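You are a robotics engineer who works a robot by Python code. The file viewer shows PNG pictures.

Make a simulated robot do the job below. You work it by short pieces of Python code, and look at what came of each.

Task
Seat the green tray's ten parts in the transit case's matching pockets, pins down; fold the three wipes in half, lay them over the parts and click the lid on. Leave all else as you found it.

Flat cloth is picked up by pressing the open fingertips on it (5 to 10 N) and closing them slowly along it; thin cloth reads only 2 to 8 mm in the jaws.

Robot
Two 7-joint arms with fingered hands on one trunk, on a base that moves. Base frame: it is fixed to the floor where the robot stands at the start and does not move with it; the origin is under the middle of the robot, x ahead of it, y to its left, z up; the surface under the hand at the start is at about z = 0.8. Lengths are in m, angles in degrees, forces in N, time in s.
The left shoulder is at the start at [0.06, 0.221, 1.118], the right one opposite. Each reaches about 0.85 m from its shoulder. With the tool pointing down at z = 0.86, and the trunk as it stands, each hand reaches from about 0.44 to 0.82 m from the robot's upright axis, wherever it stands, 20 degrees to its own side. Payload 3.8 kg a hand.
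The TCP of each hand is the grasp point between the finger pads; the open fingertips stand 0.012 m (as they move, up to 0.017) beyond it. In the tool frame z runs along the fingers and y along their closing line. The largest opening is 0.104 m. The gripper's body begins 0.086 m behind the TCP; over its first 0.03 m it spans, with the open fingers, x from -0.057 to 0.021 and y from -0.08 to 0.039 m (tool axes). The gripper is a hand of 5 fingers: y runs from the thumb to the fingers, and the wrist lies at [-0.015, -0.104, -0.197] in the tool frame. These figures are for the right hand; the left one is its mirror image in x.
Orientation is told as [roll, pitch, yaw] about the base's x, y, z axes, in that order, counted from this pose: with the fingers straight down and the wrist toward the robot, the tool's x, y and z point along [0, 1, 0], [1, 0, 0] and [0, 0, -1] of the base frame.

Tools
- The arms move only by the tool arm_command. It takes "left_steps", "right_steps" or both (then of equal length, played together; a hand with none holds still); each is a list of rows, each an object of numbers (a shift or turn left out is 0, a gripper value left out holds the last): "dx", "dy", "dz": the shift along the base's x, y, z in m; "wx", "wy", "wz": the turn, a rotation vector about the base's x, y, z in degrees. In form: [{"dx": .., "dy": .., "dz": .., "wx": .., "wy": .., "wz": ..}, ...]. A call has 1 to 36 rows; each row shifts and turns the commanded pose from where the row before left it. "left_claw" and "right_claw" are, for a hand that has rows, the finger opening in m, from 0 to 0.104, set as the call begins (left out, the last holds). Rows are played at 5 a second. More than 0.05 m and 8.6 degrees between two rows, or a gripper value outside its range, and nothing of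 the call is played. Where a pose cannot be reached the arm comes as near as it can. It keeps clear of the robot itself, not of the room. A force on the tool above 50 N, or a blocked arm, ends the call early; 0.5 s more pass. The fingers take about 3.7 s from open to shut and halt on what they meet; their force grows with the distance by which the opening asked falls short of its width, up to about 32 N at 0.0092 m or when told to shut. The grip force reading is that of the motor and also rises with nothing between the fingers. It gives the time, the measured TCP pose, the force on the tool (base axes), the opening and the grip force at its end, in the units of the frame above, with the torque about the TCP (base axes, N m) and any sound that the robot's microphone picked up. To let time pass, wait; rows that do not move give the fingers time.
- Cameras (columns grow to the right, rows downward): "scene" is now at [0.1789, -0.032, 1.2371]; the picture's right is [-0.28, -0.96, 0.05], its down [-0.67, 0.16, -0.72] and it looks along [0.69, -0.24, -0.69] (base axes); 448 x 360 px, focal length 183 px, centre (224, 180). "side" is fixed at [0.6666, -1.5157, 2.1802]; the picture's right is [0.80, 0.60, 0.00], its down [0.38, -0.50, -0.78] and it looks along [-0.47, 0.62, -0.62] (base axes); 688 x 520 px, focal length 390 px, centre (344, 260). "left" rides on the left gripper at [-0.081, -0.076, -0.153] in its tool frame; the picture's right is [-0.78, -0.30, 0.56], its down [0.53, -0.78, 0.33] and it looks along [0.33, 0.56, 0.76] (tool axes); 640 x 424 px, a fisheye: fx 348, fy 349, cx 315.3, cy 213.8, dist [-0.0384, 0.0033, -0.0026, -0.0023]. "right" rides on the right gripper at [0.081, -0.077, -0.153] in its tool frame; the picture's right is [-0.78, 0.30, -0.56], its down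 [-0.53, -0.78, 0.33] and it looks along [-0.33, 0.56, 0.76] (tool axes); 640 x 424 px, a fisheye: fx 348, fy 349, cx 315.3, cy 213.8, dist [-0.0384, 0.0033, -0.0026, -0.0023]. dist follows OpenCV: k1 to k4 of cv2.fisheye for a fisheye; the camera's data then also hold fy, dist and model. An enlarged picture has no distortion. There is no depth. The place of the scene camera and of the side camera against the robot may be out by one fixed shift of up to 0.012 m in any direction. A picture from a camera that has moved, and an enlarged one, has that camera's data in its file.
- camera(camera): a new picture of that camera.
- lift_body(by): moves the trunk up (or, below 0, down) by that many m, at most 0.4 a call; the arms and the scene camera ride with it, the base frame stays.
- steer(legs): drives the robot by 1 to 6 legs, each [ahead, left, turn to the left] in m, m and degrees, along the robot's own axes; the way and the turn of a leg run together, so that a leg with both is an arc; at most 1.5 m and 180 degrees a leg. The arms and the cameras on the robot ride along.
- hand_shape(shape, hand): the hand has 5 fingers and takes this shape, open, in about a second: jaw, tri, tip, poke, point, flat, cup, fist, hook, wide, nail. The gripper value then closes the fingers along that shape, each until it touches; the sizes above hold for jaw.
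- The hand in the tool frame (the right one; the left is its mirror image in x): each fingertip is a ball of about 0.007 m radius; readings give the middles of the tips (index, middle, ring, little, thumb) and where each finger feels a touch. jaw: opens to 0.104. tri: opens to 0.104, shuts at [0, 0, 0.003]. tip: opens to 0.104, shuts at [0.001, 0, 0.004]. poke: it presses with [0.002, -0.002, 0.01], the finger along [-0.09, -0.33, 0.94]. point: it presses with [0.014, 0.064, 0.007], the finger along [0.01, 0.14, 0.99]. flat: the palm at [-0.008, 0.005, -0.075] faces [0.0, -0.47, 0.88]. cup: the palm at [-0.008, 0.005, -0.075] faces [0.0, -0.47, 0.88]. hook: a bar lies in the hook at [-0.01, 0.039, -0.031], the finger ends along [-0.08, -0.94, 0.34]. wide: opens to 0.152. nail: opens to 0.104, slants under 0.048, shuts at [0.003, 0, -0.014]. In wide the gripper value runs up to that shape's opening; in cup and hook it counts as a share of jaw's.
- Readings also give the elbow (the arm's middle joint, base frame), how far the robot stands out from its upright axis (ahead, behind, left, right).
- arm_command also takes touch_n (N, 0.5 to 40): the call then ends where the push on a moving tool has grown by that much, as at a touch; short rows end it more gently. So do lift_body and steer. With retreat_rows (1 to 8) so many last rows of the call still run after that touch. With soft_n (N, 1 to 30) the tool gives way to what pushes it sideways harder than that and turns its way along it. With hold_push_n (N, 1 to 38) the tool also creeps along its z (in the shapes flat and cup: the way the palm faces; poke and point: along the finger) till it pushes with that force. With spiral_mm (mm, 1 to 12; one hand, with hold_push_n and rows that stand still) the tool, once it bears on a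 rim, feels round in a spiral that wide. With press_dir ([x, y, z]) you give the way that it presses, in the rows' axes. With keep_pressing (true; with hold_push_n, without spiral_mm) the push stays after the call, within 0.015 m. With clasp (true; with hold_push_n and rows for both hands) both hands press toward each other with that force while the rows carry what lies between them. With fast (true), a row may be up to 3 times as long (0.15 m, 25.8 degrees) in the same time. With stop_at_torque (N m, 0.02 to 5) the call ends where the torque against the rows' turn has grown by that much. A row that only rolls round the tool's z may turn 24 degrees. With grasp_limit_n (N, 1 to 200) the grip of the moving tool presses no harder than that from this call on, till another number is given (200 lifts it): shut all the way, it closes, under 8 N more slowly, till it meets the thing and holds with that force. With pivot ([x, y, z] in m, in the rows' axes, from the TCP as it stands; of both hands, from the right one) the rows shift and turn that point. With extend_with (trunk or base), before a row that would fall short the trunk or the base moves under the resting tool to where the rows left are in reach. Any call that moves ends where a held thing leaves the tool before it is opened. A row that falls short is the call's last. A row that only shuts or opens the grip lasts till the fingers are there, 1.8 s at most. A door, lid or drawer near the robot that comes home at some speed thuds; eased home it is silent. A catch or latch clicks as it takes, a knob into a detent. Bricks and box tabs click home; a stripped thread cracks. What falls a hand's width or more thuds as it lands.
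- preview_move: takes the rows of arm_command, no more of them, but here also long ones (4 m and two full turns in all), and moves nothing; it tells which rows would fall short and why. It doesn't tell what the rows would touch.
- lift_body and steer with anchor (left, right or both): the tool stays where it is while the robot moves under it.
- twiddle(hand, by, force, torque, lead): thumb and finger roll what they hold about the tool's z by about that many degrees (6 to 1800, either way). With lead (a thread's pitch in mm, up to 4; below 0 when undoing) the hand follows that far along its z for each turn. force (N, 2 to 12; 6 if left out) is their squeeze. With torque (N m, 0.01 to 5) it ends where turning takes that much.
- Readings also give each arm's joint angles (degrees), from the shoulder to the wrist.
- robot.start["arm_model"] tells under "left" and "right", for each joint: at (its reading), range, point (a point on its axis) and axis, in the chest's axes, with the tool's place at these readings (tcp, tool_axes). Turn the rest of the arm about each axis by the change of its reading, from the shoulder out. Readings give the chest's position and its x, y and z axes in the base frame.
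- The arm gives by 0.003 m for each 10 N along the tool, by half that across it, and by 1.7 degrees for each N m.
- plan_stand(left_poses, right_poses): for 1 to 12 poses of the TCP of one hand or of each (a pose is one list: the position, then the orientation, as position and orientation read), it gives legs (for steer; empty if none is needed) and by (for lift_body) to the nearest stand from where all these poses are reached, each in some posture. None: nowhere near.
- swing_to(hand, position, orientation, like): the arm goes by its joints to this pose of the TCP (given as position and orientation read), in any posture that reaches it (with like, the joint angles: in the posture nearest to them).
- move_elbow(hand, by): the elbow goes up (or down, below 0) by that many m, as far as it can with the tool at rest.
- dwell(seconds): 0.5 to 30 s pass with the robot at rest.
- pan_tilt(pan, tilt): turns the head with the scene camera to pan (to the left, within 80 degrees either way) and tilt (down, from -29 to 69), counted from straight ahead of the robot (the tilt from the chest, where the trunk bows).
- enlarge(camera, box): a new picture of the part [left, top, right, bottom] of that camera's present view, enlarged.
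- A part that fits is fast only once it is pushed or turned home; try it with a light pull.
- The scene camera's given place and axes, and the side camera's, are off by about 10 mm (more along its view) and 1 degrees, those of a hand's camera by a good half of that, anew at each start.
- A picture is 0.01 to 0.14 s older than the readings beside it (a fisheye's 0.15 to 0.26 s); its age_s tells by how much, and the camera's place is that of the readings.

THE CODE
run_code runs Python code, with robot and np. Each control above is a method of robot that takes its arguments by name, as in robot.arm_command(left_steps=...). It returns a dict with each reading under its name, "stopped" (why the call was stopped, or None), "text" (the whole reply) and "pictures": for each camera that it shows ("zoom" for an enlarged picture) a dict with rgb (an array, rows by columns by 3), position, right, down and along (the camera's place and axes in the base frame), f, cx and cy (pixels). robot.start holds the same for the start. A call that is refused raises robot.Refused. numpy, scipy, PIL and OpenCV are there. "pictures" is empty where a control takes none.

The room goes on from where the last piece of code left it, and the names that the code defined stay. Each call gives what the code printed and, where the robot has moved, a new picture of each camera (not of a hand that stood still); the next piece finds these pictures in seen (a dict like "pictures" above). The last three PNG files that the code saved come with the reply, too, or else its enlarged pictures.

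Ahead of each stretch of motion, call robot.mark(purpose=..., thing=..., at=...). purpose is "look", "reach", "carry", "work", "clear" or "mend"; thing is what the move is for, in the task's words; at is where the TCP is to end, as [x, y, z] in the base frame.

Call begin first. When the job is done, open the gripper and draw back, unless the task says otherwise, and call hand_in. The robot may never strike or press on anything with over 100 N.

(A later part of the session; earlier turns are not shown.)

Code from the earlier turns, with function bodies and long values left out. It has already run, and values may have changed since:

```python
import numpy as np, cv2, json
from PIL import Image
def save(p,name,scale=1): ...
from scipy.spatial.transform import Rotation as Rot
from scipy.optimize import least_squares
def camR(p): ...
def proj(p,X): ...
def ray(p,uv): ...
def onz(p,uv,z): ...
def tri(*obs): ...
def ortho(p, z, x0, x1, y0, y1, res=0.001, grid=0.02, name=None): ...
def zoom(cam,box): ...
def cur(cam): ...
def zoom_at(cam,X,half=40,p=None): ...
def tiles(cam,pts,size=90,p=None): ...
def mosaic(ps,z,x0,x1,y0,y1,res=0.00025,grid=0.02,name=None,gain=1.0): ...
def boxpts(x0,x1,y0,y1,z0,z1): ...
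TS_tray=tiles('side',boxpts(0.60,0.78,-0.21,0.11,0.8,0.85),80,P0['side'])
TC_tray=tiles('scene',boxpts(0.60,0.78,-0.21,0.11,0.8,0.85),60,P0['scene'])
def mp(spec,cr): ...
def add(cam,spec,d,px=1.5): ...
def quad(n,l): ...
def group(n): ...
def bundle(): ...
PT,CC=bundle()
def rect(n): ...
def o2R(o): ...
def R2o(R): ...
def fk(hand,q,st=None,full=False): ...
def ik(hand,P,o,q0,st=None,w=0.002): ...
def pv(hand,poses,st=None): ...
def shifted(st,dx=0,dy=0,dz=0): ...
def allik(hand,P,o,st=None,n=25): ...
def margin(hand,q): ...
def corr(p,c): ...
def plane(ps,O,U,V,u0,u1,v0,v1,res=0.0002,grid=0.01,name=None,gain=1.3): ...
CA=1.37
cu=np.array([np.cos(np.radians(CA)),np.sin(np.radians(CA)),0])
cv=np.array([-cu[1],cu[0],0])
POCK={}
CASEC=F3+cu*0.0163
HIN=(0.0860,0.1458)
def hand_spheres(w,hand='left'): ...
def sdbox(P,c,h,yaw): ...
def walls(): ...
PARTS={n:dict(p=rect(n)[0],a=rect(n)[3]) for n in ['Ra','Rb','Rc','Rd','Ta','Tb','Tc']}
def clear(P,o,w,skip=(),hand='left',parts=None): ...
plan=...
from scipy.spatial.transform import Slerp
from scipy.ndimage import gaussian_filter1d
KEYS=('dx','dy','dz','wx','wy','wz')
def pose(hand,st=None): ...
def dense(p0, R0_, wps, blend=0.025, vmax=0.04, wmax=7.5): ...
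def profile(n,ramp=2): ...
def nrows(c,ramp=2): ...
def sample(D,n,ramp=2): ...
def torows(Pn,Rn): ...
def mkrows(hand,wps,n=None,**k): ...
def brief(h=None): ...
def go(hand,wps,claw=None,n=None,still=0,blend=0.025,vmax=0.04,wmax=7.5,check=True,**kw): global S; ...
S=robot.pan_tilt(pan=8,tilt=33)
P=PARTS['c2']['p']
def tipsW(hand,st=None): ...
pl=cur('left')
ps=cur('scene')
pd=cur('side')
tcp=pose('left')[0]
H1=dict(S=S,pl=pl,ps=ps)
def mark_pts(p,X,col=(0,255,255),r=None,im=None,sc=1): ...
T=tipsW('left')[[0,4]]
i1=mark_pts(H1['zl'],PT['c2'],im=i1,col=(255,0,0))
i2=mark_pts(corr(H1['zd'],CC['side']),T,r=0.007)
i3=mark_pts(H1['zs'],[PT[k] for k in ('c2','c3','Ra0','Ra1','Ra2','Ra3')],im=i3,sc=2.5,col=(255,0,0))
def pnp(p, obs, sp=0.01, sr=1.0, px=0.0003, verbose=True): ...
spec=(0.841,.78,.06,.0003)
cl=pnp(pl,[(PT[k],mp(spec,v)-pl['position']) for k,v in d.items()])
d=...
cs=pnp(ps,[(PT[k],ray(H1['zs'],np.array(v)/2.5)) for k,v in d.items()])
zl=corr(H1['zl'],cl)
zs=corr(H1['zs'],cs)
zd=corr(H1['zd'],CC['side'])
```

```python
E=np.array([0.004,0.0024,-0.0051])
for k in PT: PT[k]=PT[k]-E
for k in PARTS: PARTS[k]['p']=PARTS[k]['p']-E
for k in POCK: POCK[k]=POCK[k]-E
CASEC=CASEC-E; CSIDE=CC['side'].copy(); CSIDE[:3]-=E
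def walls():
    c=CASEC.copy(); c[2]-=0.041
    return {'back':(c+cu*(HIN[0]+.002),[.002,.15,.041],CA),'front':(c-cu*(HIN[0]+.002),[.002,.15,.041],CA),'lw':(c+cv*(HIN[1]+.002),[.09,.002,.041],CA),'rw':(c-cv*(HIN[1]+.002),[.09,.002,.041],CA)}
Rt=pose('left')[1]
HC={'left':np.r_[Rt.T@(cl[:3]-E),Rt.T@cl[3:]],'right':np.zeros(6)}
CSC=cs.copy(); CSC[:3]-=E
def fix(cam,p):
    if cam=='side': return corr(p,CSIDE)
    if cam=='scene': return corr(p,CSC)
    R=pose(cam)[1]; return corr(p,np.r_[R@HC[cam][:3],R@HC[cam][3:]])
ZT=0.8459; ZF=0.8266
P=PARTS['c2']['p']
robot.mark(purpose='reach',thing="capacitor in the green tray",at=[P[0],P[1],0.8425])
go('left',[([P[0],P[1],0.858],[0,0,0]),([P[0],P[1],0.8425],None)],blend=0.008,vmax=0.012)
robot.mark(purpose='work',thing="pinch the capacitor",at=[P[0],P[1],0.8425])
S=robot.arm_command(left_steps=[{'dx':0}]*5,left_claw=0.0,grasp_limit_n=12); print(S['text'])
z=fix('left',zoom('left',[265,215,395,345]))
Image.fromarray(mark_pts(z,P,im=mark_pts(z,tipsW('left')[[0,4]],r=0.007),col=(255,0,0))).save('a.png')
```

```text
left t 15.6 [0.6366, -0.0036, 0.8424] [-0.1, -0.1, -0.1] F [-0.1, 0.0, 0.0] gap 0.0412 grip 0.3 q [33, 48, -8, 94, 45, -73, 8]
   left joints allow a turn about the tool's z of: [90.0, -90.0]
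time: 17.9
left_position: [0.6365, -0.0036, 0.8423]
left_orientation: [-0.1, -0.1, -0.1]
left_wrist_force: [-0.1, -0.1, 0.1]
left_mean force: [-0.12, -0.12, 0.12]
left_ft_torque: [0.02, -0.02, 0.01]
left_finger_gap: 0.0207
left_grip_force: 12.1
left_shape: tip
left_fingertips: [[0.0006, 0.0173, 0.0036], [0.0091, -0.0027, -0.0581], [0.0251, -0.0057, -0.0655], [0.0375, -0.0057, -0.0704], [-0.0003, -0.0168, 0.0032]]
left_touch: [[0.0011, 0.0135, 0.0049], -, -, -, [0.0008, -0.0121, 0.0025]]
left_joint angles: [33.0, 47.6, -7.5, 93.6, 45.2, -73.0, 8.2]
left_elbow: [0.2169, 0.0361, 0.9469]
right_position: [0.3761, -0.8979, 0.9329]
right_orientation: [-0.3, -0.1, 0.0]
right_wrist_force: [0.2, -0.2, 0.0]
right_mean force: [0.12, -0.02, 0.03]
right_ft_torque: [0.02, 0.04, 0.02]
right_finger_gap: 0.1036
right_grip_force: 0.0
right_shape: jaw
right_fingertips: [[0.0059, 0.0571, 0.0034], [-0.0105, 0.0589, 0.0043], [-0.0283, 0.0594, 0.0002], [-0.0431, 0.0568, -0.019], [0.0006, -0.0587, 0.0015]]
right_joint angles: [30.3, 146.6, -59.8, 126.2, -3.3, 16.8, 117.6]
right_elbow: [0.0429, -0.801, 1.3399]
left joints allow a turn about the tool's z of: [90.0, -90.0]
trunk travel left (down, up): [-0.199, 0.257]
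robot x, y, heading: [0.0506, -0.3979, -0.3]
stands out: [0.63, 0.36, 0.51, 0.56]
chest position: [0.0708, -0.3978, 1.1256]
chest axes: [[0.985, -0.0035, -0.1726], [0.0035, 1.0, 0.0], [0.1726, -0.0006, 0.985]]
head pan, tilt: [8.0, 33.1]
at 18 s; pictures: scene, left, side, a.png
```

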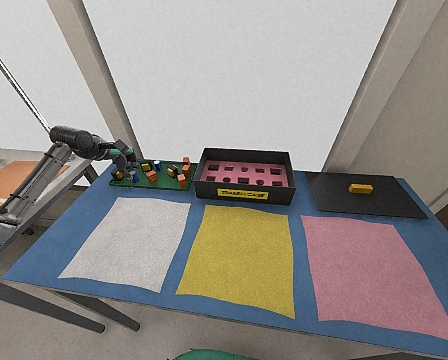

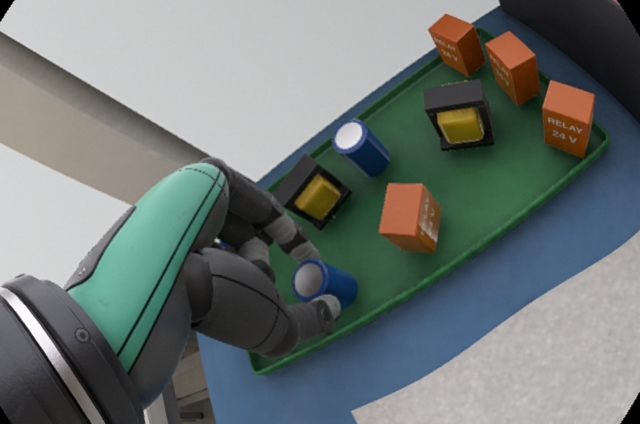

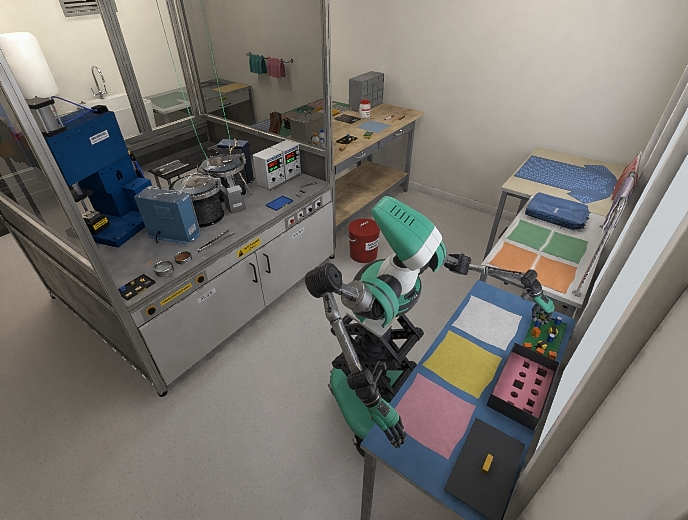

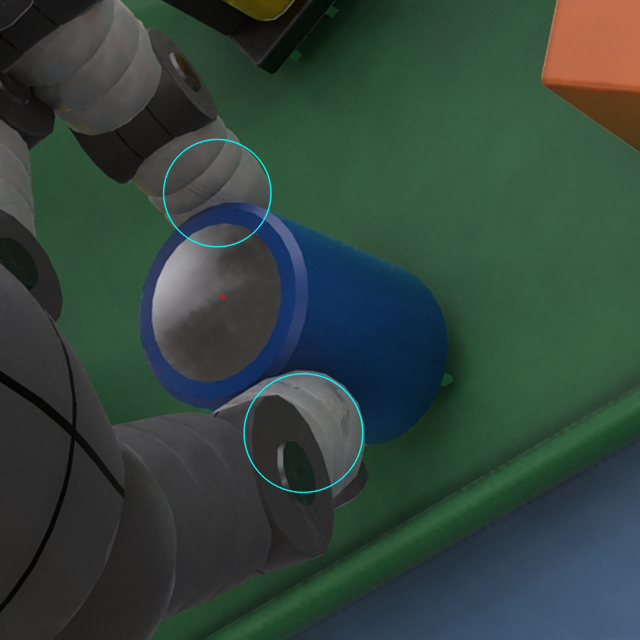

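```python
PK={'F1':'R','F2':'c','F3':'T','F4':'c','F5':'R','B1':'T','B2':'R','B3':'c','B4':'R','B5':'T'}
def rectpts(a,b,z): return np.array([[a,b,z],[-a,b,z],[-a,-b,z],[a,-b,z],[a,b,z]])
def circpts(r,z): t=np.linspace(0,2*np.pi,33); return np.c_[r*np.cos(t),r*np.sin(t),np.full(33,z)]
def part_lines(kind):  # part frame: origin top centre, x long axis, z up
    if kind=='c': return [circpts(.0092,0),circpts(.012,-.0015),circpts(.012,-.0365)]
    if kind=='R':
        a,b=rectpts(.0137,.0103,0),rectpts(.0137,.0103,-.0363); return [a,b]+[np.array([a[i],b[i]]) for i in range(4)]
    a,b=rectpts(.0179,.0078,0),rectpts(.0179,.0078,-.033)
    return [a,rectpts(.0179,.0158,-.0365)]+[np.array([a[i],b[i]]) for i in range(4)]
def Rz(a): return Rot.from_euler('z',a,degrees=True).as_matrix()
def pocket_lines(k):
    kind=PK[k]; l={'c':circpts(.0153,0),'R':rectpts(.01715,.01365,0),'T':rectpts(.02105,.019,0)}[kind]
    return [POCK[k]+l@Rz(CA+90).T]
def draw(im,p,lines,col,sc=1):
    for l in lines:
        uv=proj(p,l)*sc-0.5
        if np.abs(uv).max()<5000: cv2.polylines(im,[np.int32(uv*16)],False,col,1,cv2.LINE_AA,4)
    return im
HELD={}
def attach(n,hand='left'):
    p,R=pose(hand); HELD.clear(); HELD.update(n=n,p=R.T@(PARTS[n]['p']-p),R=R.T@Rz(PARTS[n]['a']))
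def held_pose(hand='left'):
    p,R=pose(hand); return p+R@HELD['p'],R@HELD['R']
def scene_lines():
    out=[]
    for n,v in PARTS.items():
        if HELD.get('n')!=n: out+=[v['p']+l@Rz(v['a']).T for l in part_lines(n[0])[:1]]
    return out
def overlay(z,sc=1,gain=1.3,hand='left'):
    im=cv2.resize(z['rgb'],None,fx=sc,fy=sc,interpolation=cv2.INTER_CUBIC); im=(255*(im/255.)**(1/gain)).astype(np.uint8)
    for k in POCK: draw(im,z,pocket_lines(k),(0,255,0),sc)
    draw(im,z,scene_lines(),(0,255,255),sc)
    if HELD:
        p,R=held_pose(hand); draw(im,z,[p+l@R.T for l in part_lines(HELD['n'][0])],(255,255,0),sc)
    return im
def look(X=None,half=75,side=True,scene=False,name='a.png',hand='left'):
    X=pose(hand)[0]-[0,0,0.02] if X is None else X
    z=fix(hand,zoom_at(hand,X,half)); ims=[overlay(z,1.3)]; out=[z]
    for cam,hf,on in (('side',13,side),('scene',22,scene)):
        if on:
            z2=fix(cam,zoom_at(cam,X,hf,fix(cam,cur(cam)))); im=overlay(z2,832/z2['rgb'].shape[0]); w=im.shape[1]; ims.append(im[:832,w//2-330:w//2+330]); out.append(z2)
    h=min(i.shape[0] for i in ims)
    Image.fromarray(np.hstack([i[:h] for i in ims])).save(name); return out
def target(pk,o,dz,off=(0,0,0)):
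    # TCP pose so that the held part's body bottom centre is over the pocket; dz = height of the part over its tray height
    R=o2R(o); b=R@(HELD['p']+HELD['R']@np.array([0,0,-0.036]))
    return np.array([POCK[pk][0],POCK[pk][1],ZT-0.036+dz])-b+np.array(off)
attach('c2')
G=target('F2',[0,0,0],0.029); p=pose('left')[0]
robot.mark(purpose='carry',thing="capacitor to its pocket in the transit case",at=list(target('F2',[0,0,0],0.001)))
go('left',[([p[0],p[1],0.91],[0,0,0]),([p[0]+.01,p[1]-0.10,0.95],None),([G[0],G[1],0.95],None),(G,None)],blend=0.03)
Z=look(scene=True)
```

```text
left t 21.2 [0.6663, -0.3255, 0.8705] [0.0, 0.2, -0.1] F [0.1, 0.3, 0.0] gap 0.0204 grip 12.5 q [57, 18, -41, 92, 20, -89, 40]
   left_touch: [[0.0003, 0.013, 0.0043], -, -, -, [0.001, -0.0118, 0.003]]
   left joints allow a turn about the tool's z of: [110.0, -60.0]
at 21 s; pictures: scene, left, side
```

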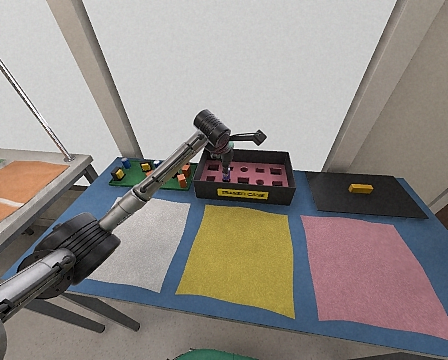

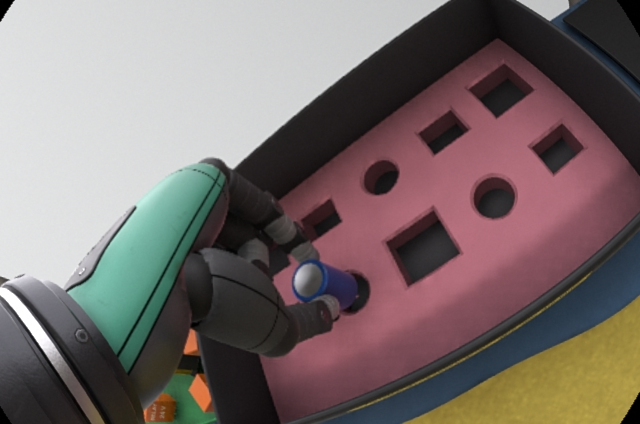

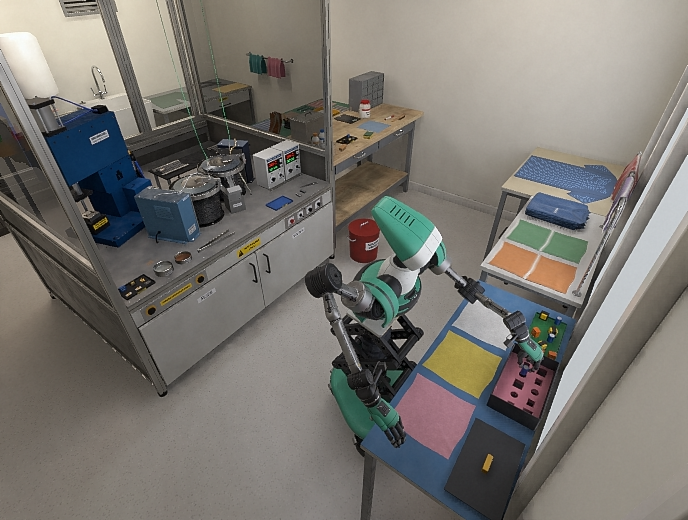

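View /workdir/runs/start0/a.png

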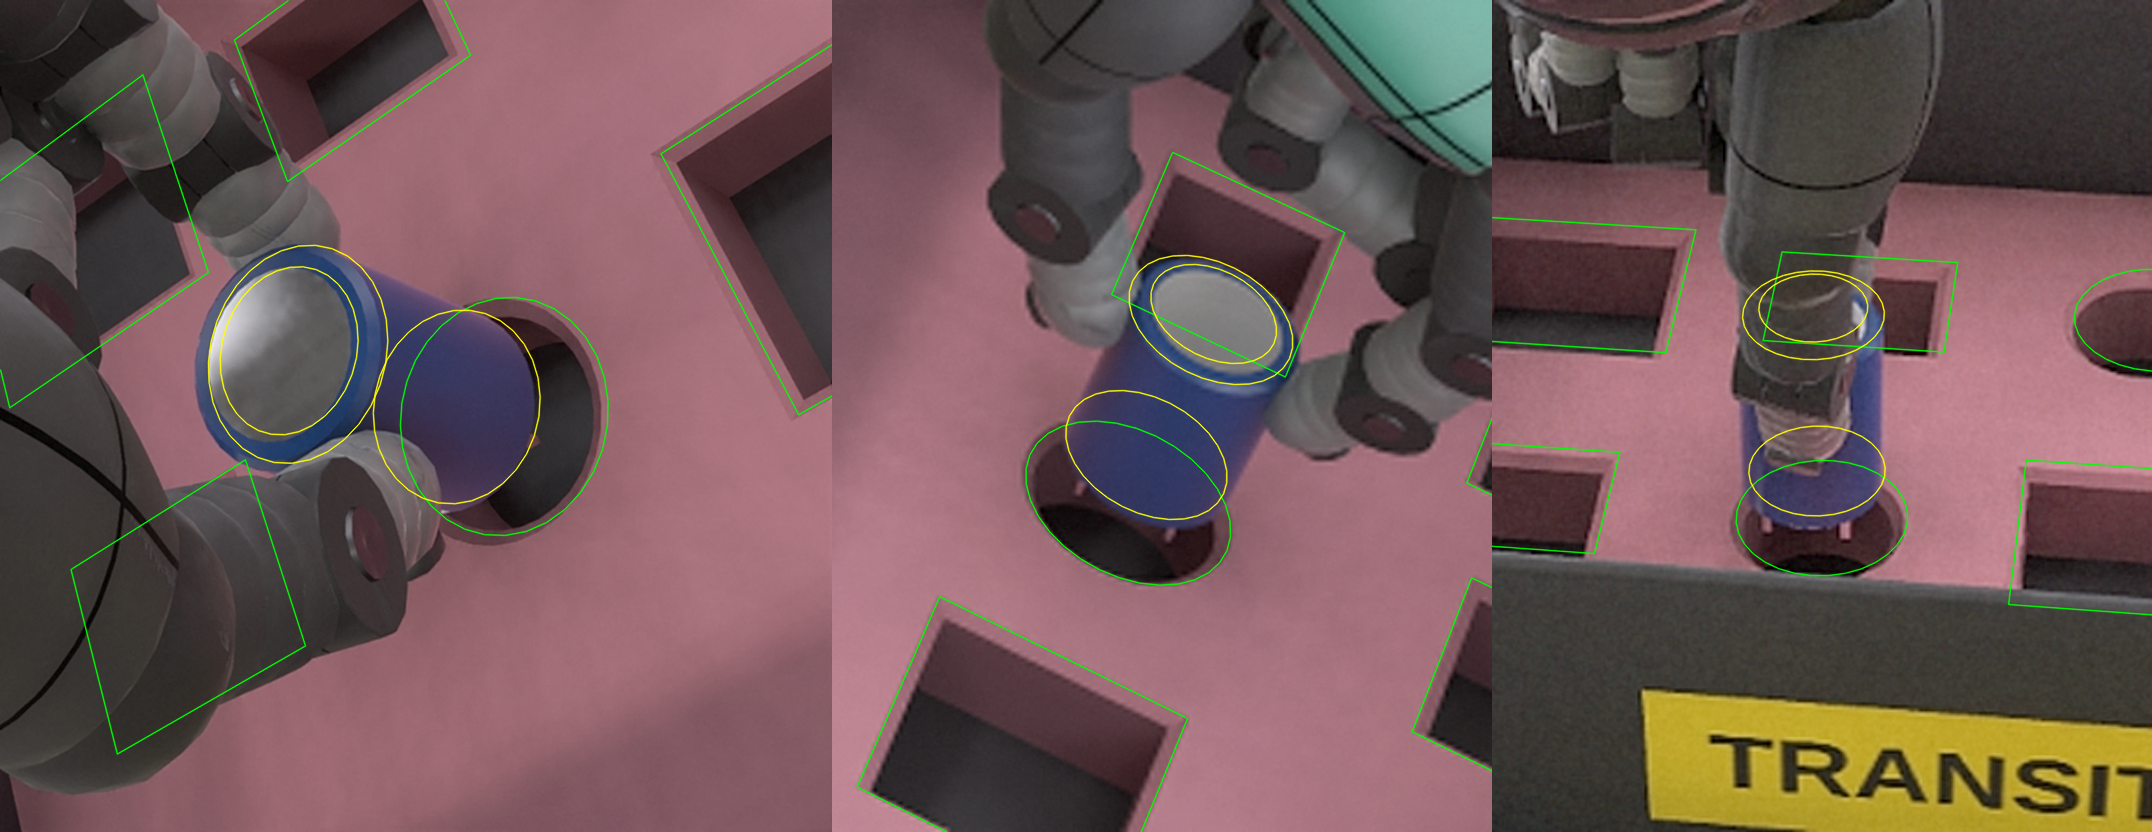

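```python
G=target('F2',[0,0,0],-0.003,(-0.0008,0,0)); G1=G+[0,0,0.024]
robot.mark(purpose='carry',thing="capacitor into its pocket",at=list(G))
go('left',[(G1,[0,0,0]),(G,None)],blend=0.004,vmax=0.005,touch_n=4)
print(held_pose()[0][2]-ZT)
Z=look(side=True)
```

```text
left t 23.4 [0.6662, -0.3265, 0.8461] [0.0, -0.4, 0.4] F [-0.2, -0.4, 0.7] gap 0.0204 grip 12.2 q [55, 18, -42, 92, 18, -86, 41]
STOPPED stopped in row 9 (left hand): the force on the tool changed by as much as was asked; the commanded pose now lies on the row's line, as far along as the tool got
   left_touch: [[0.0014, 0.0125, 0.0038], -, -, -, [0.0006, -0.0115, 0.0037]]
   left joints allow a turn about the tool's z of: [110.0, -100.0]
   stopped in row 9 (left hand): the force on the tool changed by as much as was asked; the commanded pose now lies on the row's line, as far along as the tool got
0.004297690292431988
at 23 s; pictures: scene, left, side, a.png
```

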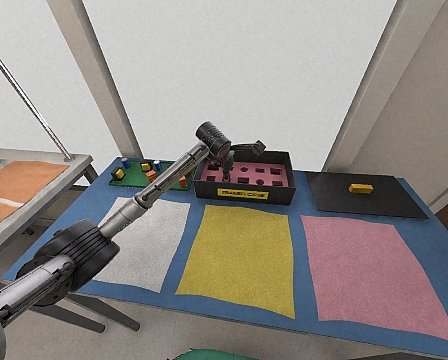

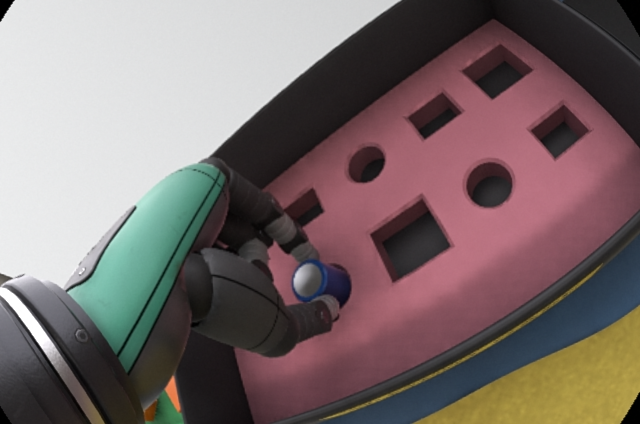

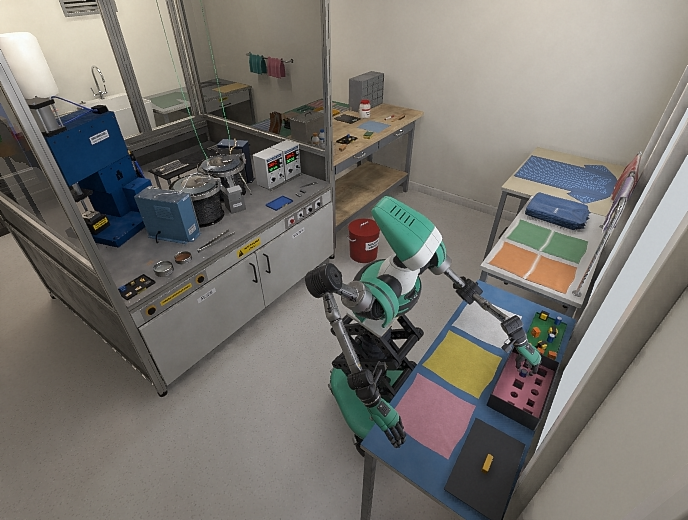

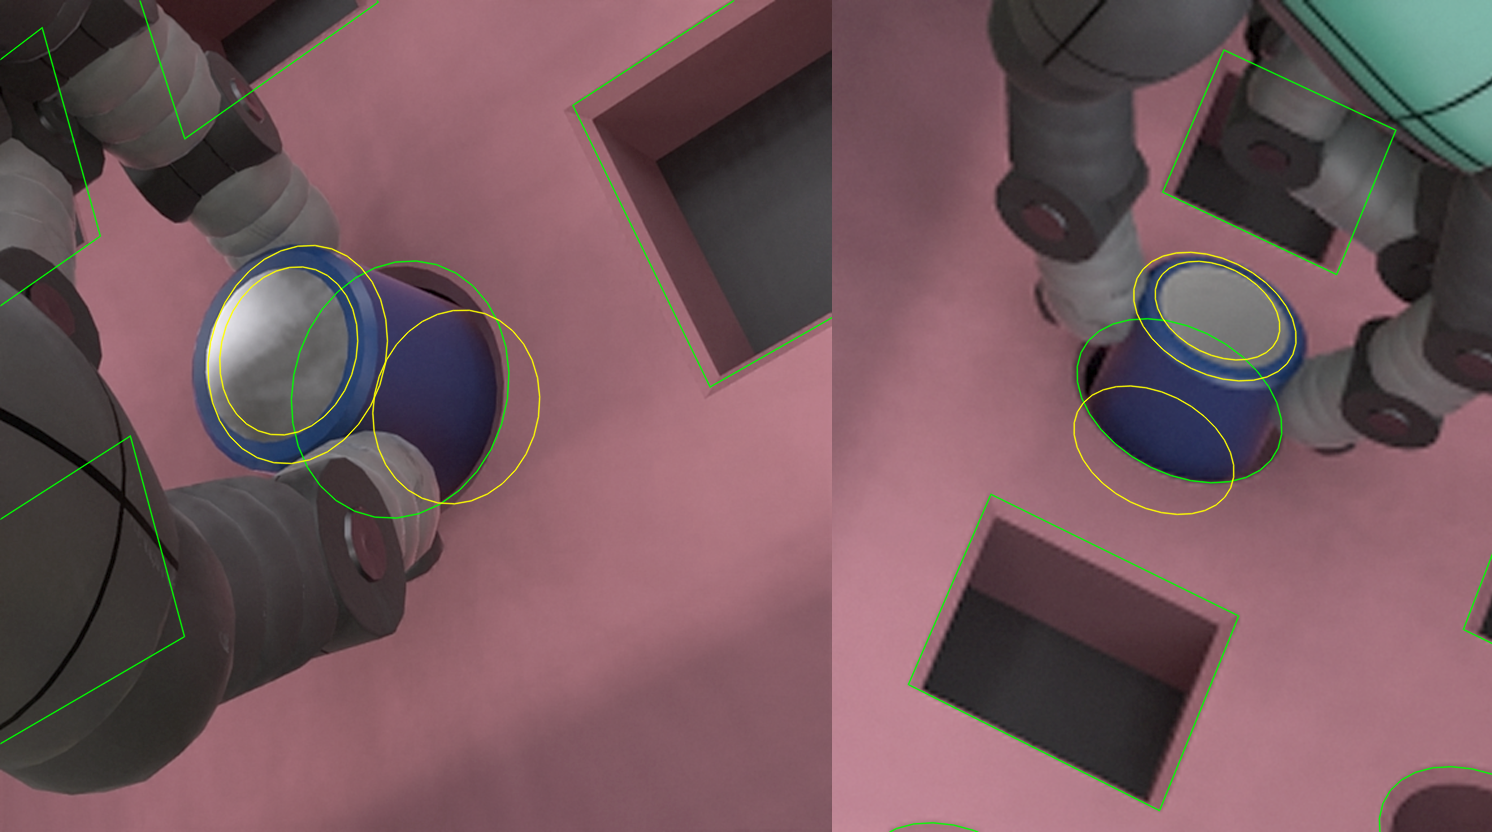

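```python
def seat(pk):
    n=HELD['n']; PARTS[n]=dict(p=np.array([POCK[pk][0],POCK[pk][1],ZT+0.004]),a=CA+90,pk=pk); HELD.clear()
seat('F2')
def c2s(l): return ' '.join('%s %.1f'%(k,v) for k,v in l)
for y in (0,-15,-30,-45,-60,-75):
    P=PARTS['c3']['p']-[0,0,.0035]; G=POCK['B3']+[0,0,0.0199]
    print(y,'pick',c2s(clear(P,[20,0,y],.036,['c3'])),'| place',c2s(clear(G,[20,0,y],.032)),'| r30',c2s(clear(G,[30,0,y],.032)))
for n,pk,y0,y1,ro,w in plan[2:]:
    P=PARTS[n]['p']-[0,0,.0035]; G=POCK[pk]+[0,0,0.0199]
    print(n,pk,'pick',c2s(clear(P,[ro,0,y0],w+.011,[n])),'| place',c2s(clear(G,[ro,0,y1],w+.006)))
```

```text
0 pick Ra 12.6 Tb 19.0 Tc 28.4 | place back -5.3 c2 44.0 rw 60.7 | r30 back -5.2 rw 34.4 c2 43.6
-15 pick Tb 13.1 Ra 13.6 Tc 35.4 | place back -2.7 c2 39.8 front 61.2 | r30 back -1.1 front 36.7 c2 39.5
-30 pick Tb 6.9 Ra 17.4 Tc 33.1 | place back 2.2 c2 36.2 front 58.5 | r30 back 5.3 front 34.8 c2 36.5
-45 pick Tb 0.4 Ra 23.4 Tc 25.1 | place back 4.4 c2 33.4 front 59.2 | r30 back 9.5 c2 33.2 front 39.2
-60 pick Tb -6.0 Tc 19.4 Ra 30.3 | place back 9.1 c2 32.7 front 59.7 | r30 back 15.7 c2 30.6 front 42.0
-75 pick Tb -6.3 Tc 14.9 Ra 37.4 | place back 14.6 c2 33.7 front 58.8 | r30 back 23.1 c2 30.1 front 39.8
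Ra B4 pick Tc 14.2 c3 25.6 Tb 47.4 | place back 15.9 rw 43.1 front 58.5
Tb B1 pick c3 17.4 Ra 30.9 c1 55.8 | place back -7.1 lw 11.3 c2 34.3
Tc B5 pick Rb 5.5 Rc 16.8 Ra 24.8 | place back -7.1 rw 17.9 front 86.9
Rd F1 pick lw 4.7 Rc 20.2 front 27.8 | place lw 11.3 front 28.4 c2 32.0
Rc F5 pick Tc -3.9 lw 8.9 Rb 19.9 | place rw 6.3 front 28.7 back 56.3
Rb B2 pick Rc -2.4 Tc 17.0 lw 28.0 | place back 15.9 c2 37.4 lw 46.6
Ta F3 pick c1 8.2 Tb 46.1 c3 89.9 | place c2 7.7 front 32.6 back 71.3
c1 F4 pick Ta 9.6 Tb 53.6 c3 102.0 | place front 27.8 back 56.3 rw 61.5
at 23 s; pictures: none, as the robot has not moved
```

```python
ZC=0.95
def grasp_tcp(n,o,depth=0.007,off=(0,0,0)):
    return PARTS[n]['p']-[0,0,depth]-o2R(o)@np.array([0,0,0.0034])+np.array(off)
def release(w,thing):
    global S
    robot.mark(purpose='clear',thing=thing,at=list(pose('left')[0]+[0,0,0.06]))
    S=robot.arm_command(left_steps=[{'dx':0}]*2,left_claw=w); brief('left')
def to_part(n,o,w,thing,depth=0.007,hover=0.02,up=None,off=(0,0,0)):
    global GO
    p,R=pose('left'); G=grasp_tcp(n,o,depth,off); GO=(n,o,G)
    robot.mark(purpose='reach',thing=thing,at=list(G))
    up=np.zeros(3) if up is None else np.array(up)
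    go('left',[(np.array([p[0],p[1],0.92])+up,None),([G[0],G[1],0.92],o),(G+[0,0,hover],None)],claw=w,blend=0.025)
def look_part(n=None,half=75):
    n=n or GO[0]; X=PARTS[n]['p']; out=[]; ims=[]
    for cam,hf in (('left',half),('side',13)):
        z=fix(cam,zoom_at(cam,X+[0,0,0.004],hf,fix(cam,cur(cam)))); sc=760/z['rgb'].shape[0]; im=overlay(z,sc)
        draw(im,z,[X+l@Rz(PARTS[n]['a']).T for l in part_lines(n[0])],(0,255,255),sc)
        mark_pts(z,tipsW('left')[[0,4]],(255,255,0),0.007,im,sc); w=im.shape[1]; ims.append(im[:760,w//2-380:w//2+380]); out.append(z)
    Image.fromarray(np.hstack(ims)).save('a.png'); return out
release(0.036,'capacitor')
to_part('Ra',[20,0,-37.3],0.040,'relay in the green tray')
Z=look_part()
```

```text
left t 25.1 [0.6661, -0.3265, 0.8456] [0.0, -0.3, 0.4] F [-0.1, -0.4, 0.0] gap 0.0361 grip 0.2 q [55, 18, -42, 92, 18, -86, 41]
   left joints allow a turn about the tool's z of: [110.0, -100.0]
left t 27.8 [0.6428, -0.0673, 0.8618] [20.0, 0.1, -37.2] F [-0.1, -0.1, -0.3] gap 0.0395 grip 0.1 q [39, 54, -22, 101, 54, -66, -21]
   left joints allow a turn about the tool's z of: [160.0, -230.0]
at 28 s; pictures: scene, left, side, a.png
```

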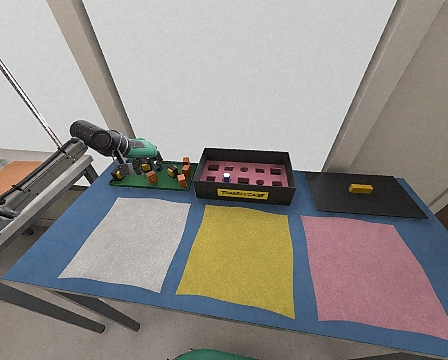

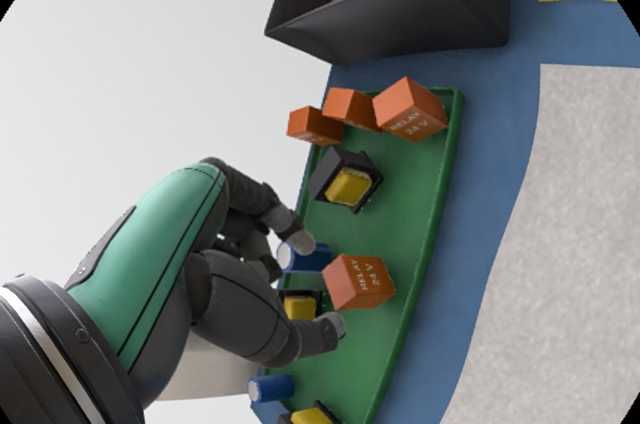

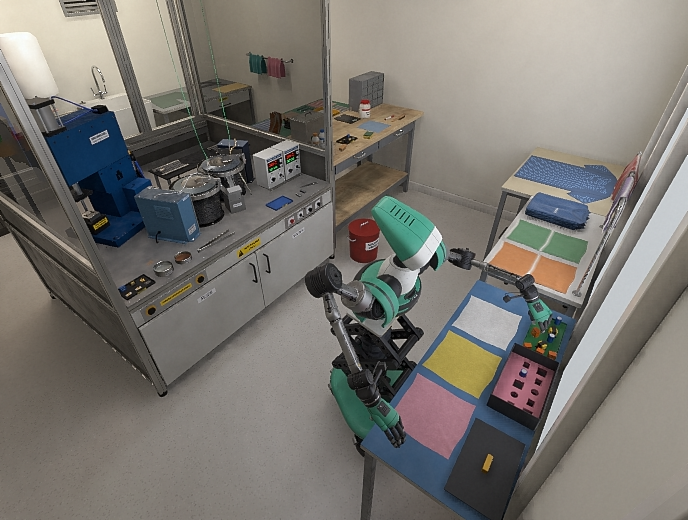

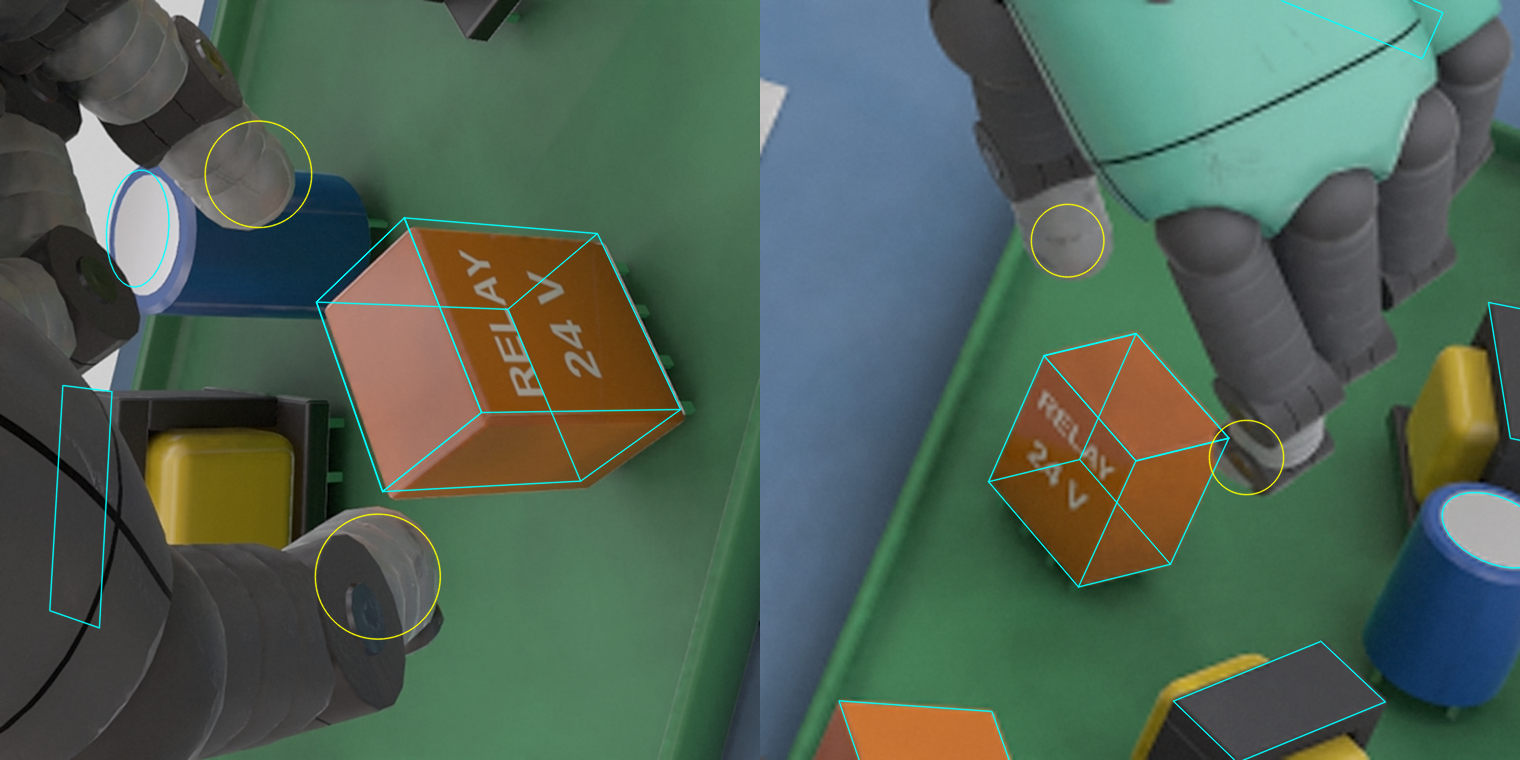

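```python
def pinch(thing,off=(0,0,0),f=12):
    global S
    n,o,G=GO; G=G+np.array(off)
    robot.mark(purpose='reach',thing=thing,at=list(G))
    go('left',[(G+[0,0,0.012],o),(G,None)],blend=0.006,vmax=0.012)
    robot.mark(purpose='work',thing='pinch the '+thing,at=list(G))
    S=robot.arm_command(left_steps=[{'dx':0}]*3,left_claw=0.0,grasp_limit_n=f); brief('left')
    PARTS[n]['p']=PARTS[n]['p']+np.array(off); attach(n)
def carry(pk,o,thing,dz=0.032,off=(0,0,0),via=None):
    global GP
    p,R=pose('left'); G=target(pk,o,dz,off); GP=(pk,o)
    robot.mark(purpose='carry',thing=thing+' to its pocket in the transit case',at=list(target(pk,o,0.004,off)))
    e=G-p; e[2]=0; L=np.linalg.norm(e)
    go('left',[([p[0],p[1],ZC],None),([G[0],G[1],ZC],o),(G,None)],blend=0.022)
def insert(thing,off=(0,0,0),dz=-0.001,o=None,tn=4):
    pk,o0=GP; o=o or o0; G=target(pk,o,dz,off); G1=target(pk,o,0.022,off)
    robot.mark(purpose='carry',thing=thing+' into its pocket',at=list(G))
    go('left',[(G1,o),(G,None)],blend=0.004,vmax=0.005,touch_n=tn)
    print('height over tray level mm',round((held_pose()[0][2]-ZT)*1000,1))
pinch('relay',off=(-0.0005,0.0004,0))
assert 0.021<S['left_finger_gap']<0.029
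carry('B4',[20,0,-88.6],'relay')
Z=look()
```

```text
left t 29.0 [0.6424, -0.067, 0.8421] [20.0, 0.1, -37.2] F [-0.1, -0.5, 0.0] gap 0.0395 grip 0.1 q [37, 54, -22, 100, 52, -63, -21]
   left joints allow a turn about the tool's z of: [160.0, -230.0]
left t 30.9 [0.6424, -0.0671, 0.8423] [20.0, 0.1, -37.2] F [0.0, -0.5, -0.1] gap 0.0263 grip 12.3 q [37, 54, -22, 100, 52, -63, -21]
   left_touch: [[0.0003, 0.014, 0.0032], -, -, -, [0.0003, -0.0134, 0.0024]]
   left joints allow a turn about the tool's z of: [160.0, -230.0]
left t 34.6 [0.7304, -0.4369, 0.8742] [20.3, 0.0, -88.8] F [0.3, -0.6, -0.1] gap 0.0263 grip 12.1 q [75, 3, -43, 50, 64, -68, -67]
   left_touch: [[0.0, 0.0132, 0.0035], -, -, -, [-0.0001, -0.0141, 0.0019]]
   left joints allow a turn about the tool's z of: [20.0, -150.0]
at 35 s; pictures: scene, left, side, a.png
```

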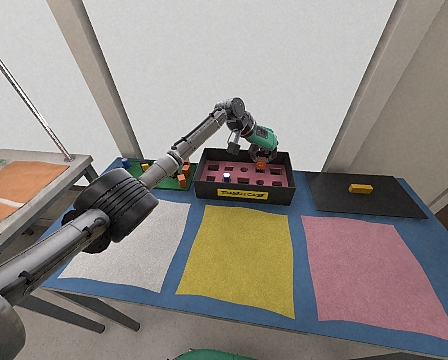

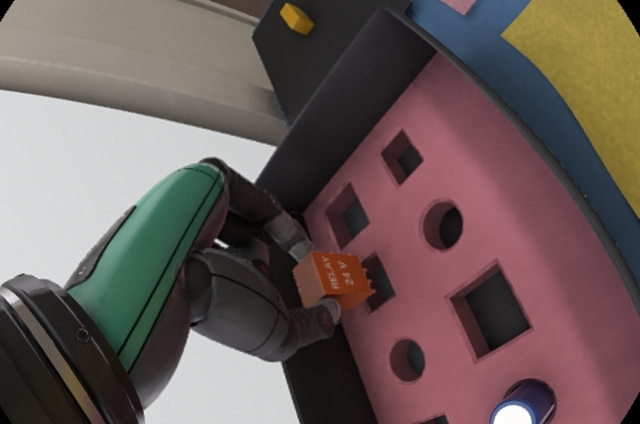

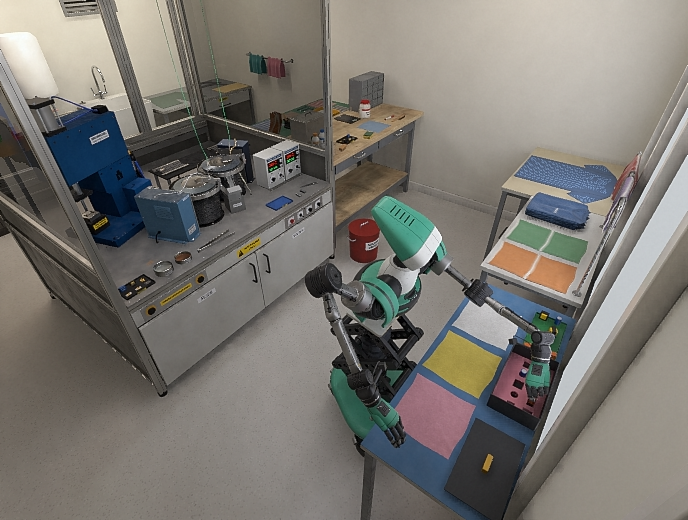

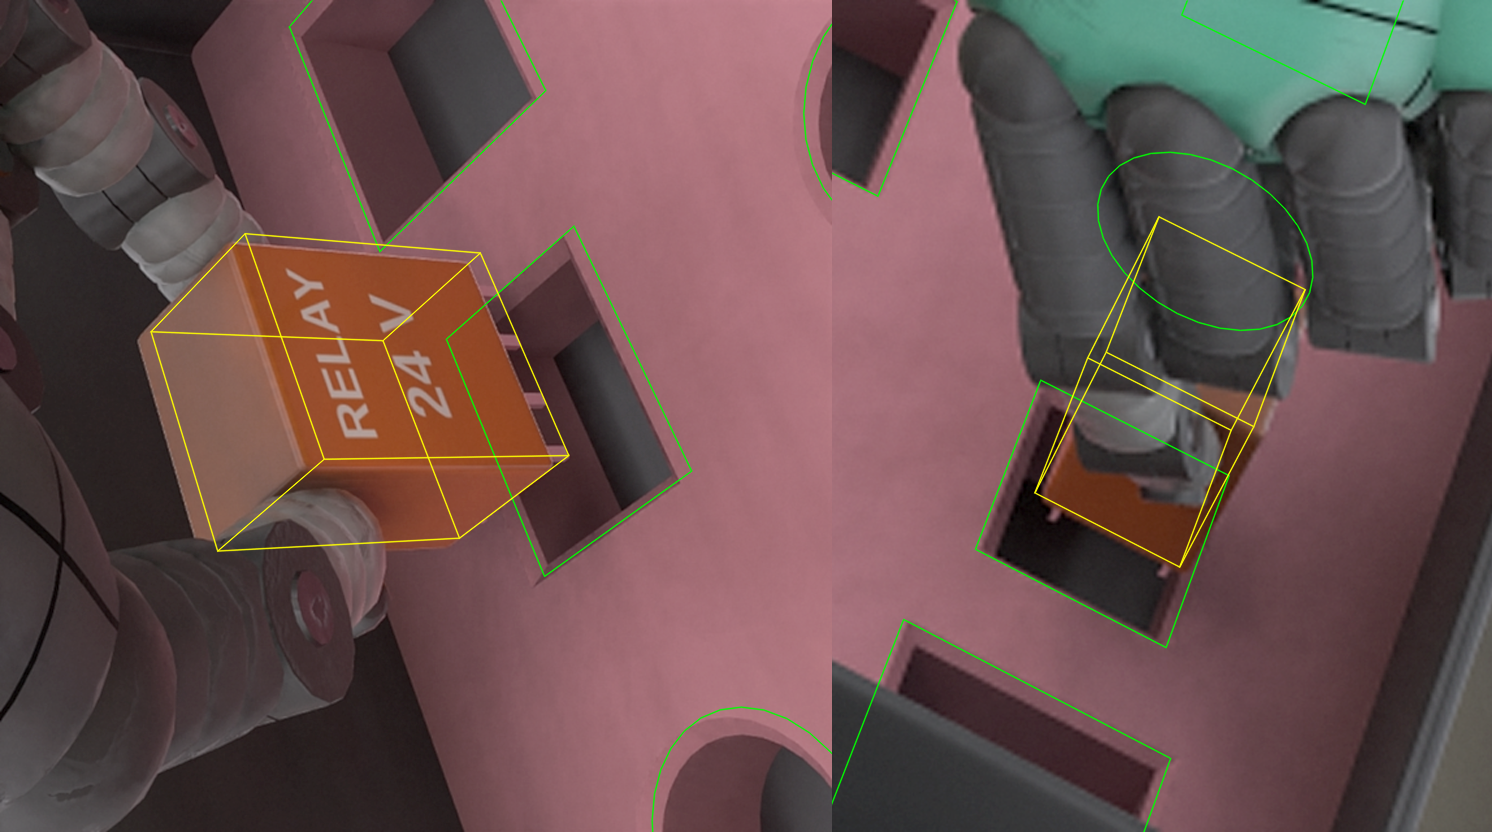

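```python
insert('relay',off=(-0.0008,0.0,0))
Z=look(side=False)
```

```text
left t 37.1 [0.7294, -0.4363, 0.8456] [19.8, -0.1, -88.8] F [0.1, -0.1, 1.6] gap 0.0263 grip 12.1 q [73, 2, -43, 48, 64, -66, -69]
STOPPED stopped in row 9 (left hand): the force on the tool changed by as much as was asked; the commanded pose now lies on the row's line, as far along as the tool got
   left_touch: [[-0.0003, 0.0142, 0.0024], -, -, -, [0.0005, -0.014, 0.0021]]
   left joints allow a turn about the tool's z of: [10.0, -150.0]
   stopped in row 9 (left hand): the force on the tool changed by as much as was asked; the commanded pose now lies on the row's line, as far along as the tool got
height over tray level mm 3.3
at 37 s; pictures: scene, left, side, a.png
```

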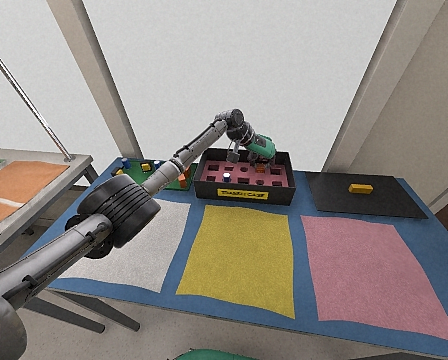

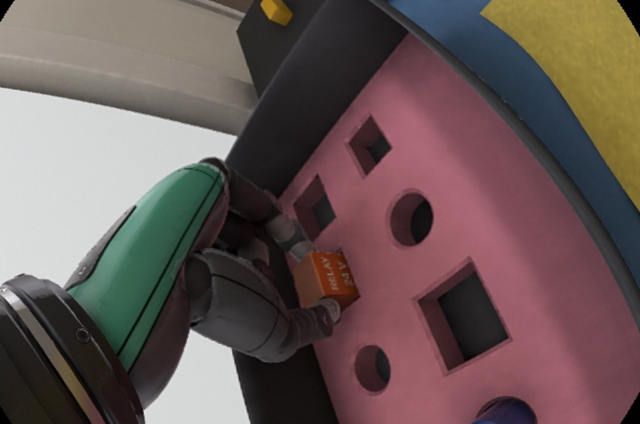

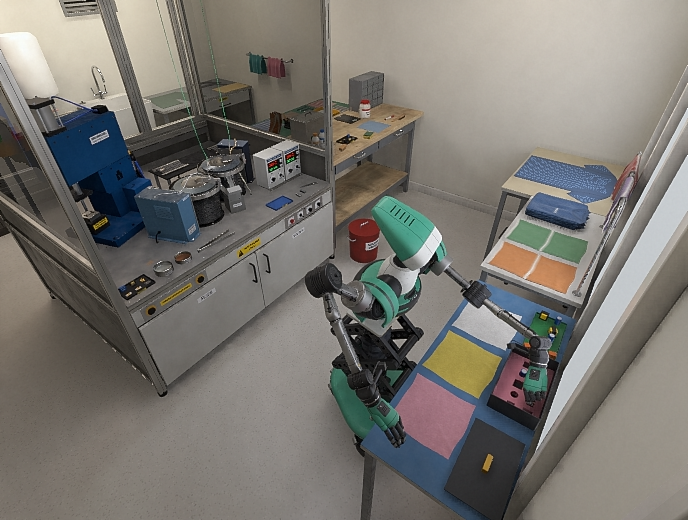

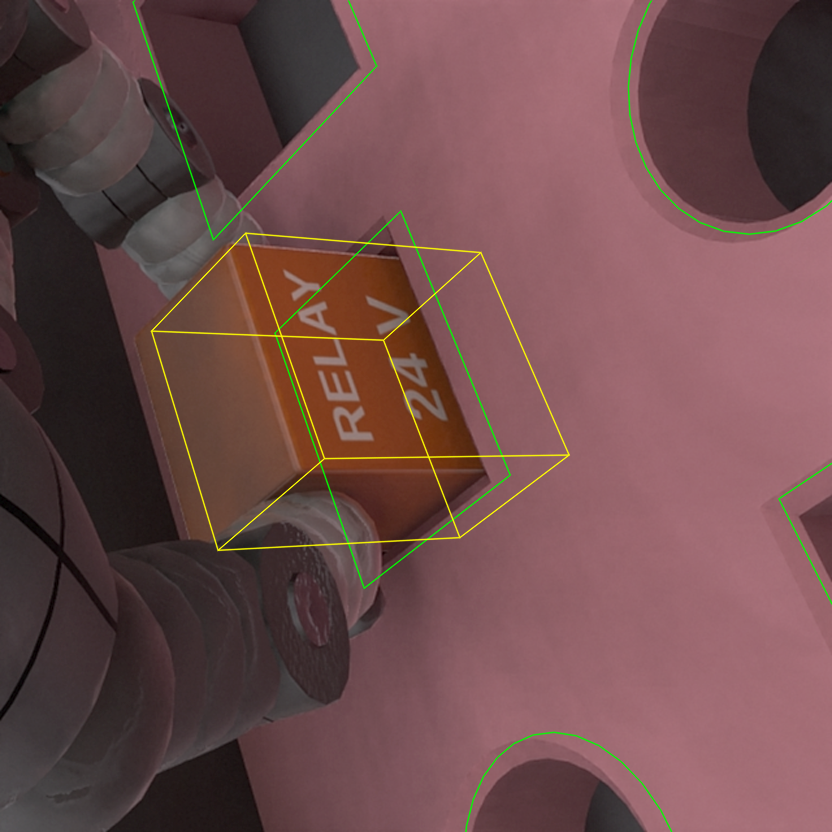

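```python
seat('B4')
TLc=[corr(p,np.r_[cl[:3]-E,cl[3:]]) for p in H1['TL']]
v=PARTS['Tb']; u=Rz(v['a'])[:,0]; nrm=Rz(v['a'])[:,1]
if nrm[0]>0: nrm=-nrm
a=plane(TLc,v['p']+nrm*0.015,u,[0,0,-1],-0.03,0.03,-0.015,0.055,res=0.0001,grid=0.005)
b=plane(TLc,v['p']+nrm*0.0078,u,[0,0,-1],-0.03,0.03,-0.015,0.055,res=0.0001,grid=0.005)
Image.fromarray(np.hstack([a,b])).save('a.png')
v=PARTS['Ta']; u=Rz(v['a'])[:,0]; nrm=Rz(v['a'])[:,1]
TCc=[corr(p,np.r_[CC['scene'][:3]-E,CC['scene'][3:]]) for p in TC_tray]
a=plane(TCc,v['p']-u*0.012,-nrm,[0,0,-1],-0.03,0.03,-0.015,0.055,res=0.0001,grid=0.005)
b=plane([corr(p,CSIDE) for p in TS_tray],v['p']-nrm*0.015,u,[0,0,-1],-0.03,0.03,-0.015,0.055,res=0.0001,grid=0.005)
Image.fromarray(np.hstack([a,b])).save('b.png')
```

```text
at 37 s; pictures: a.png, b.png
```

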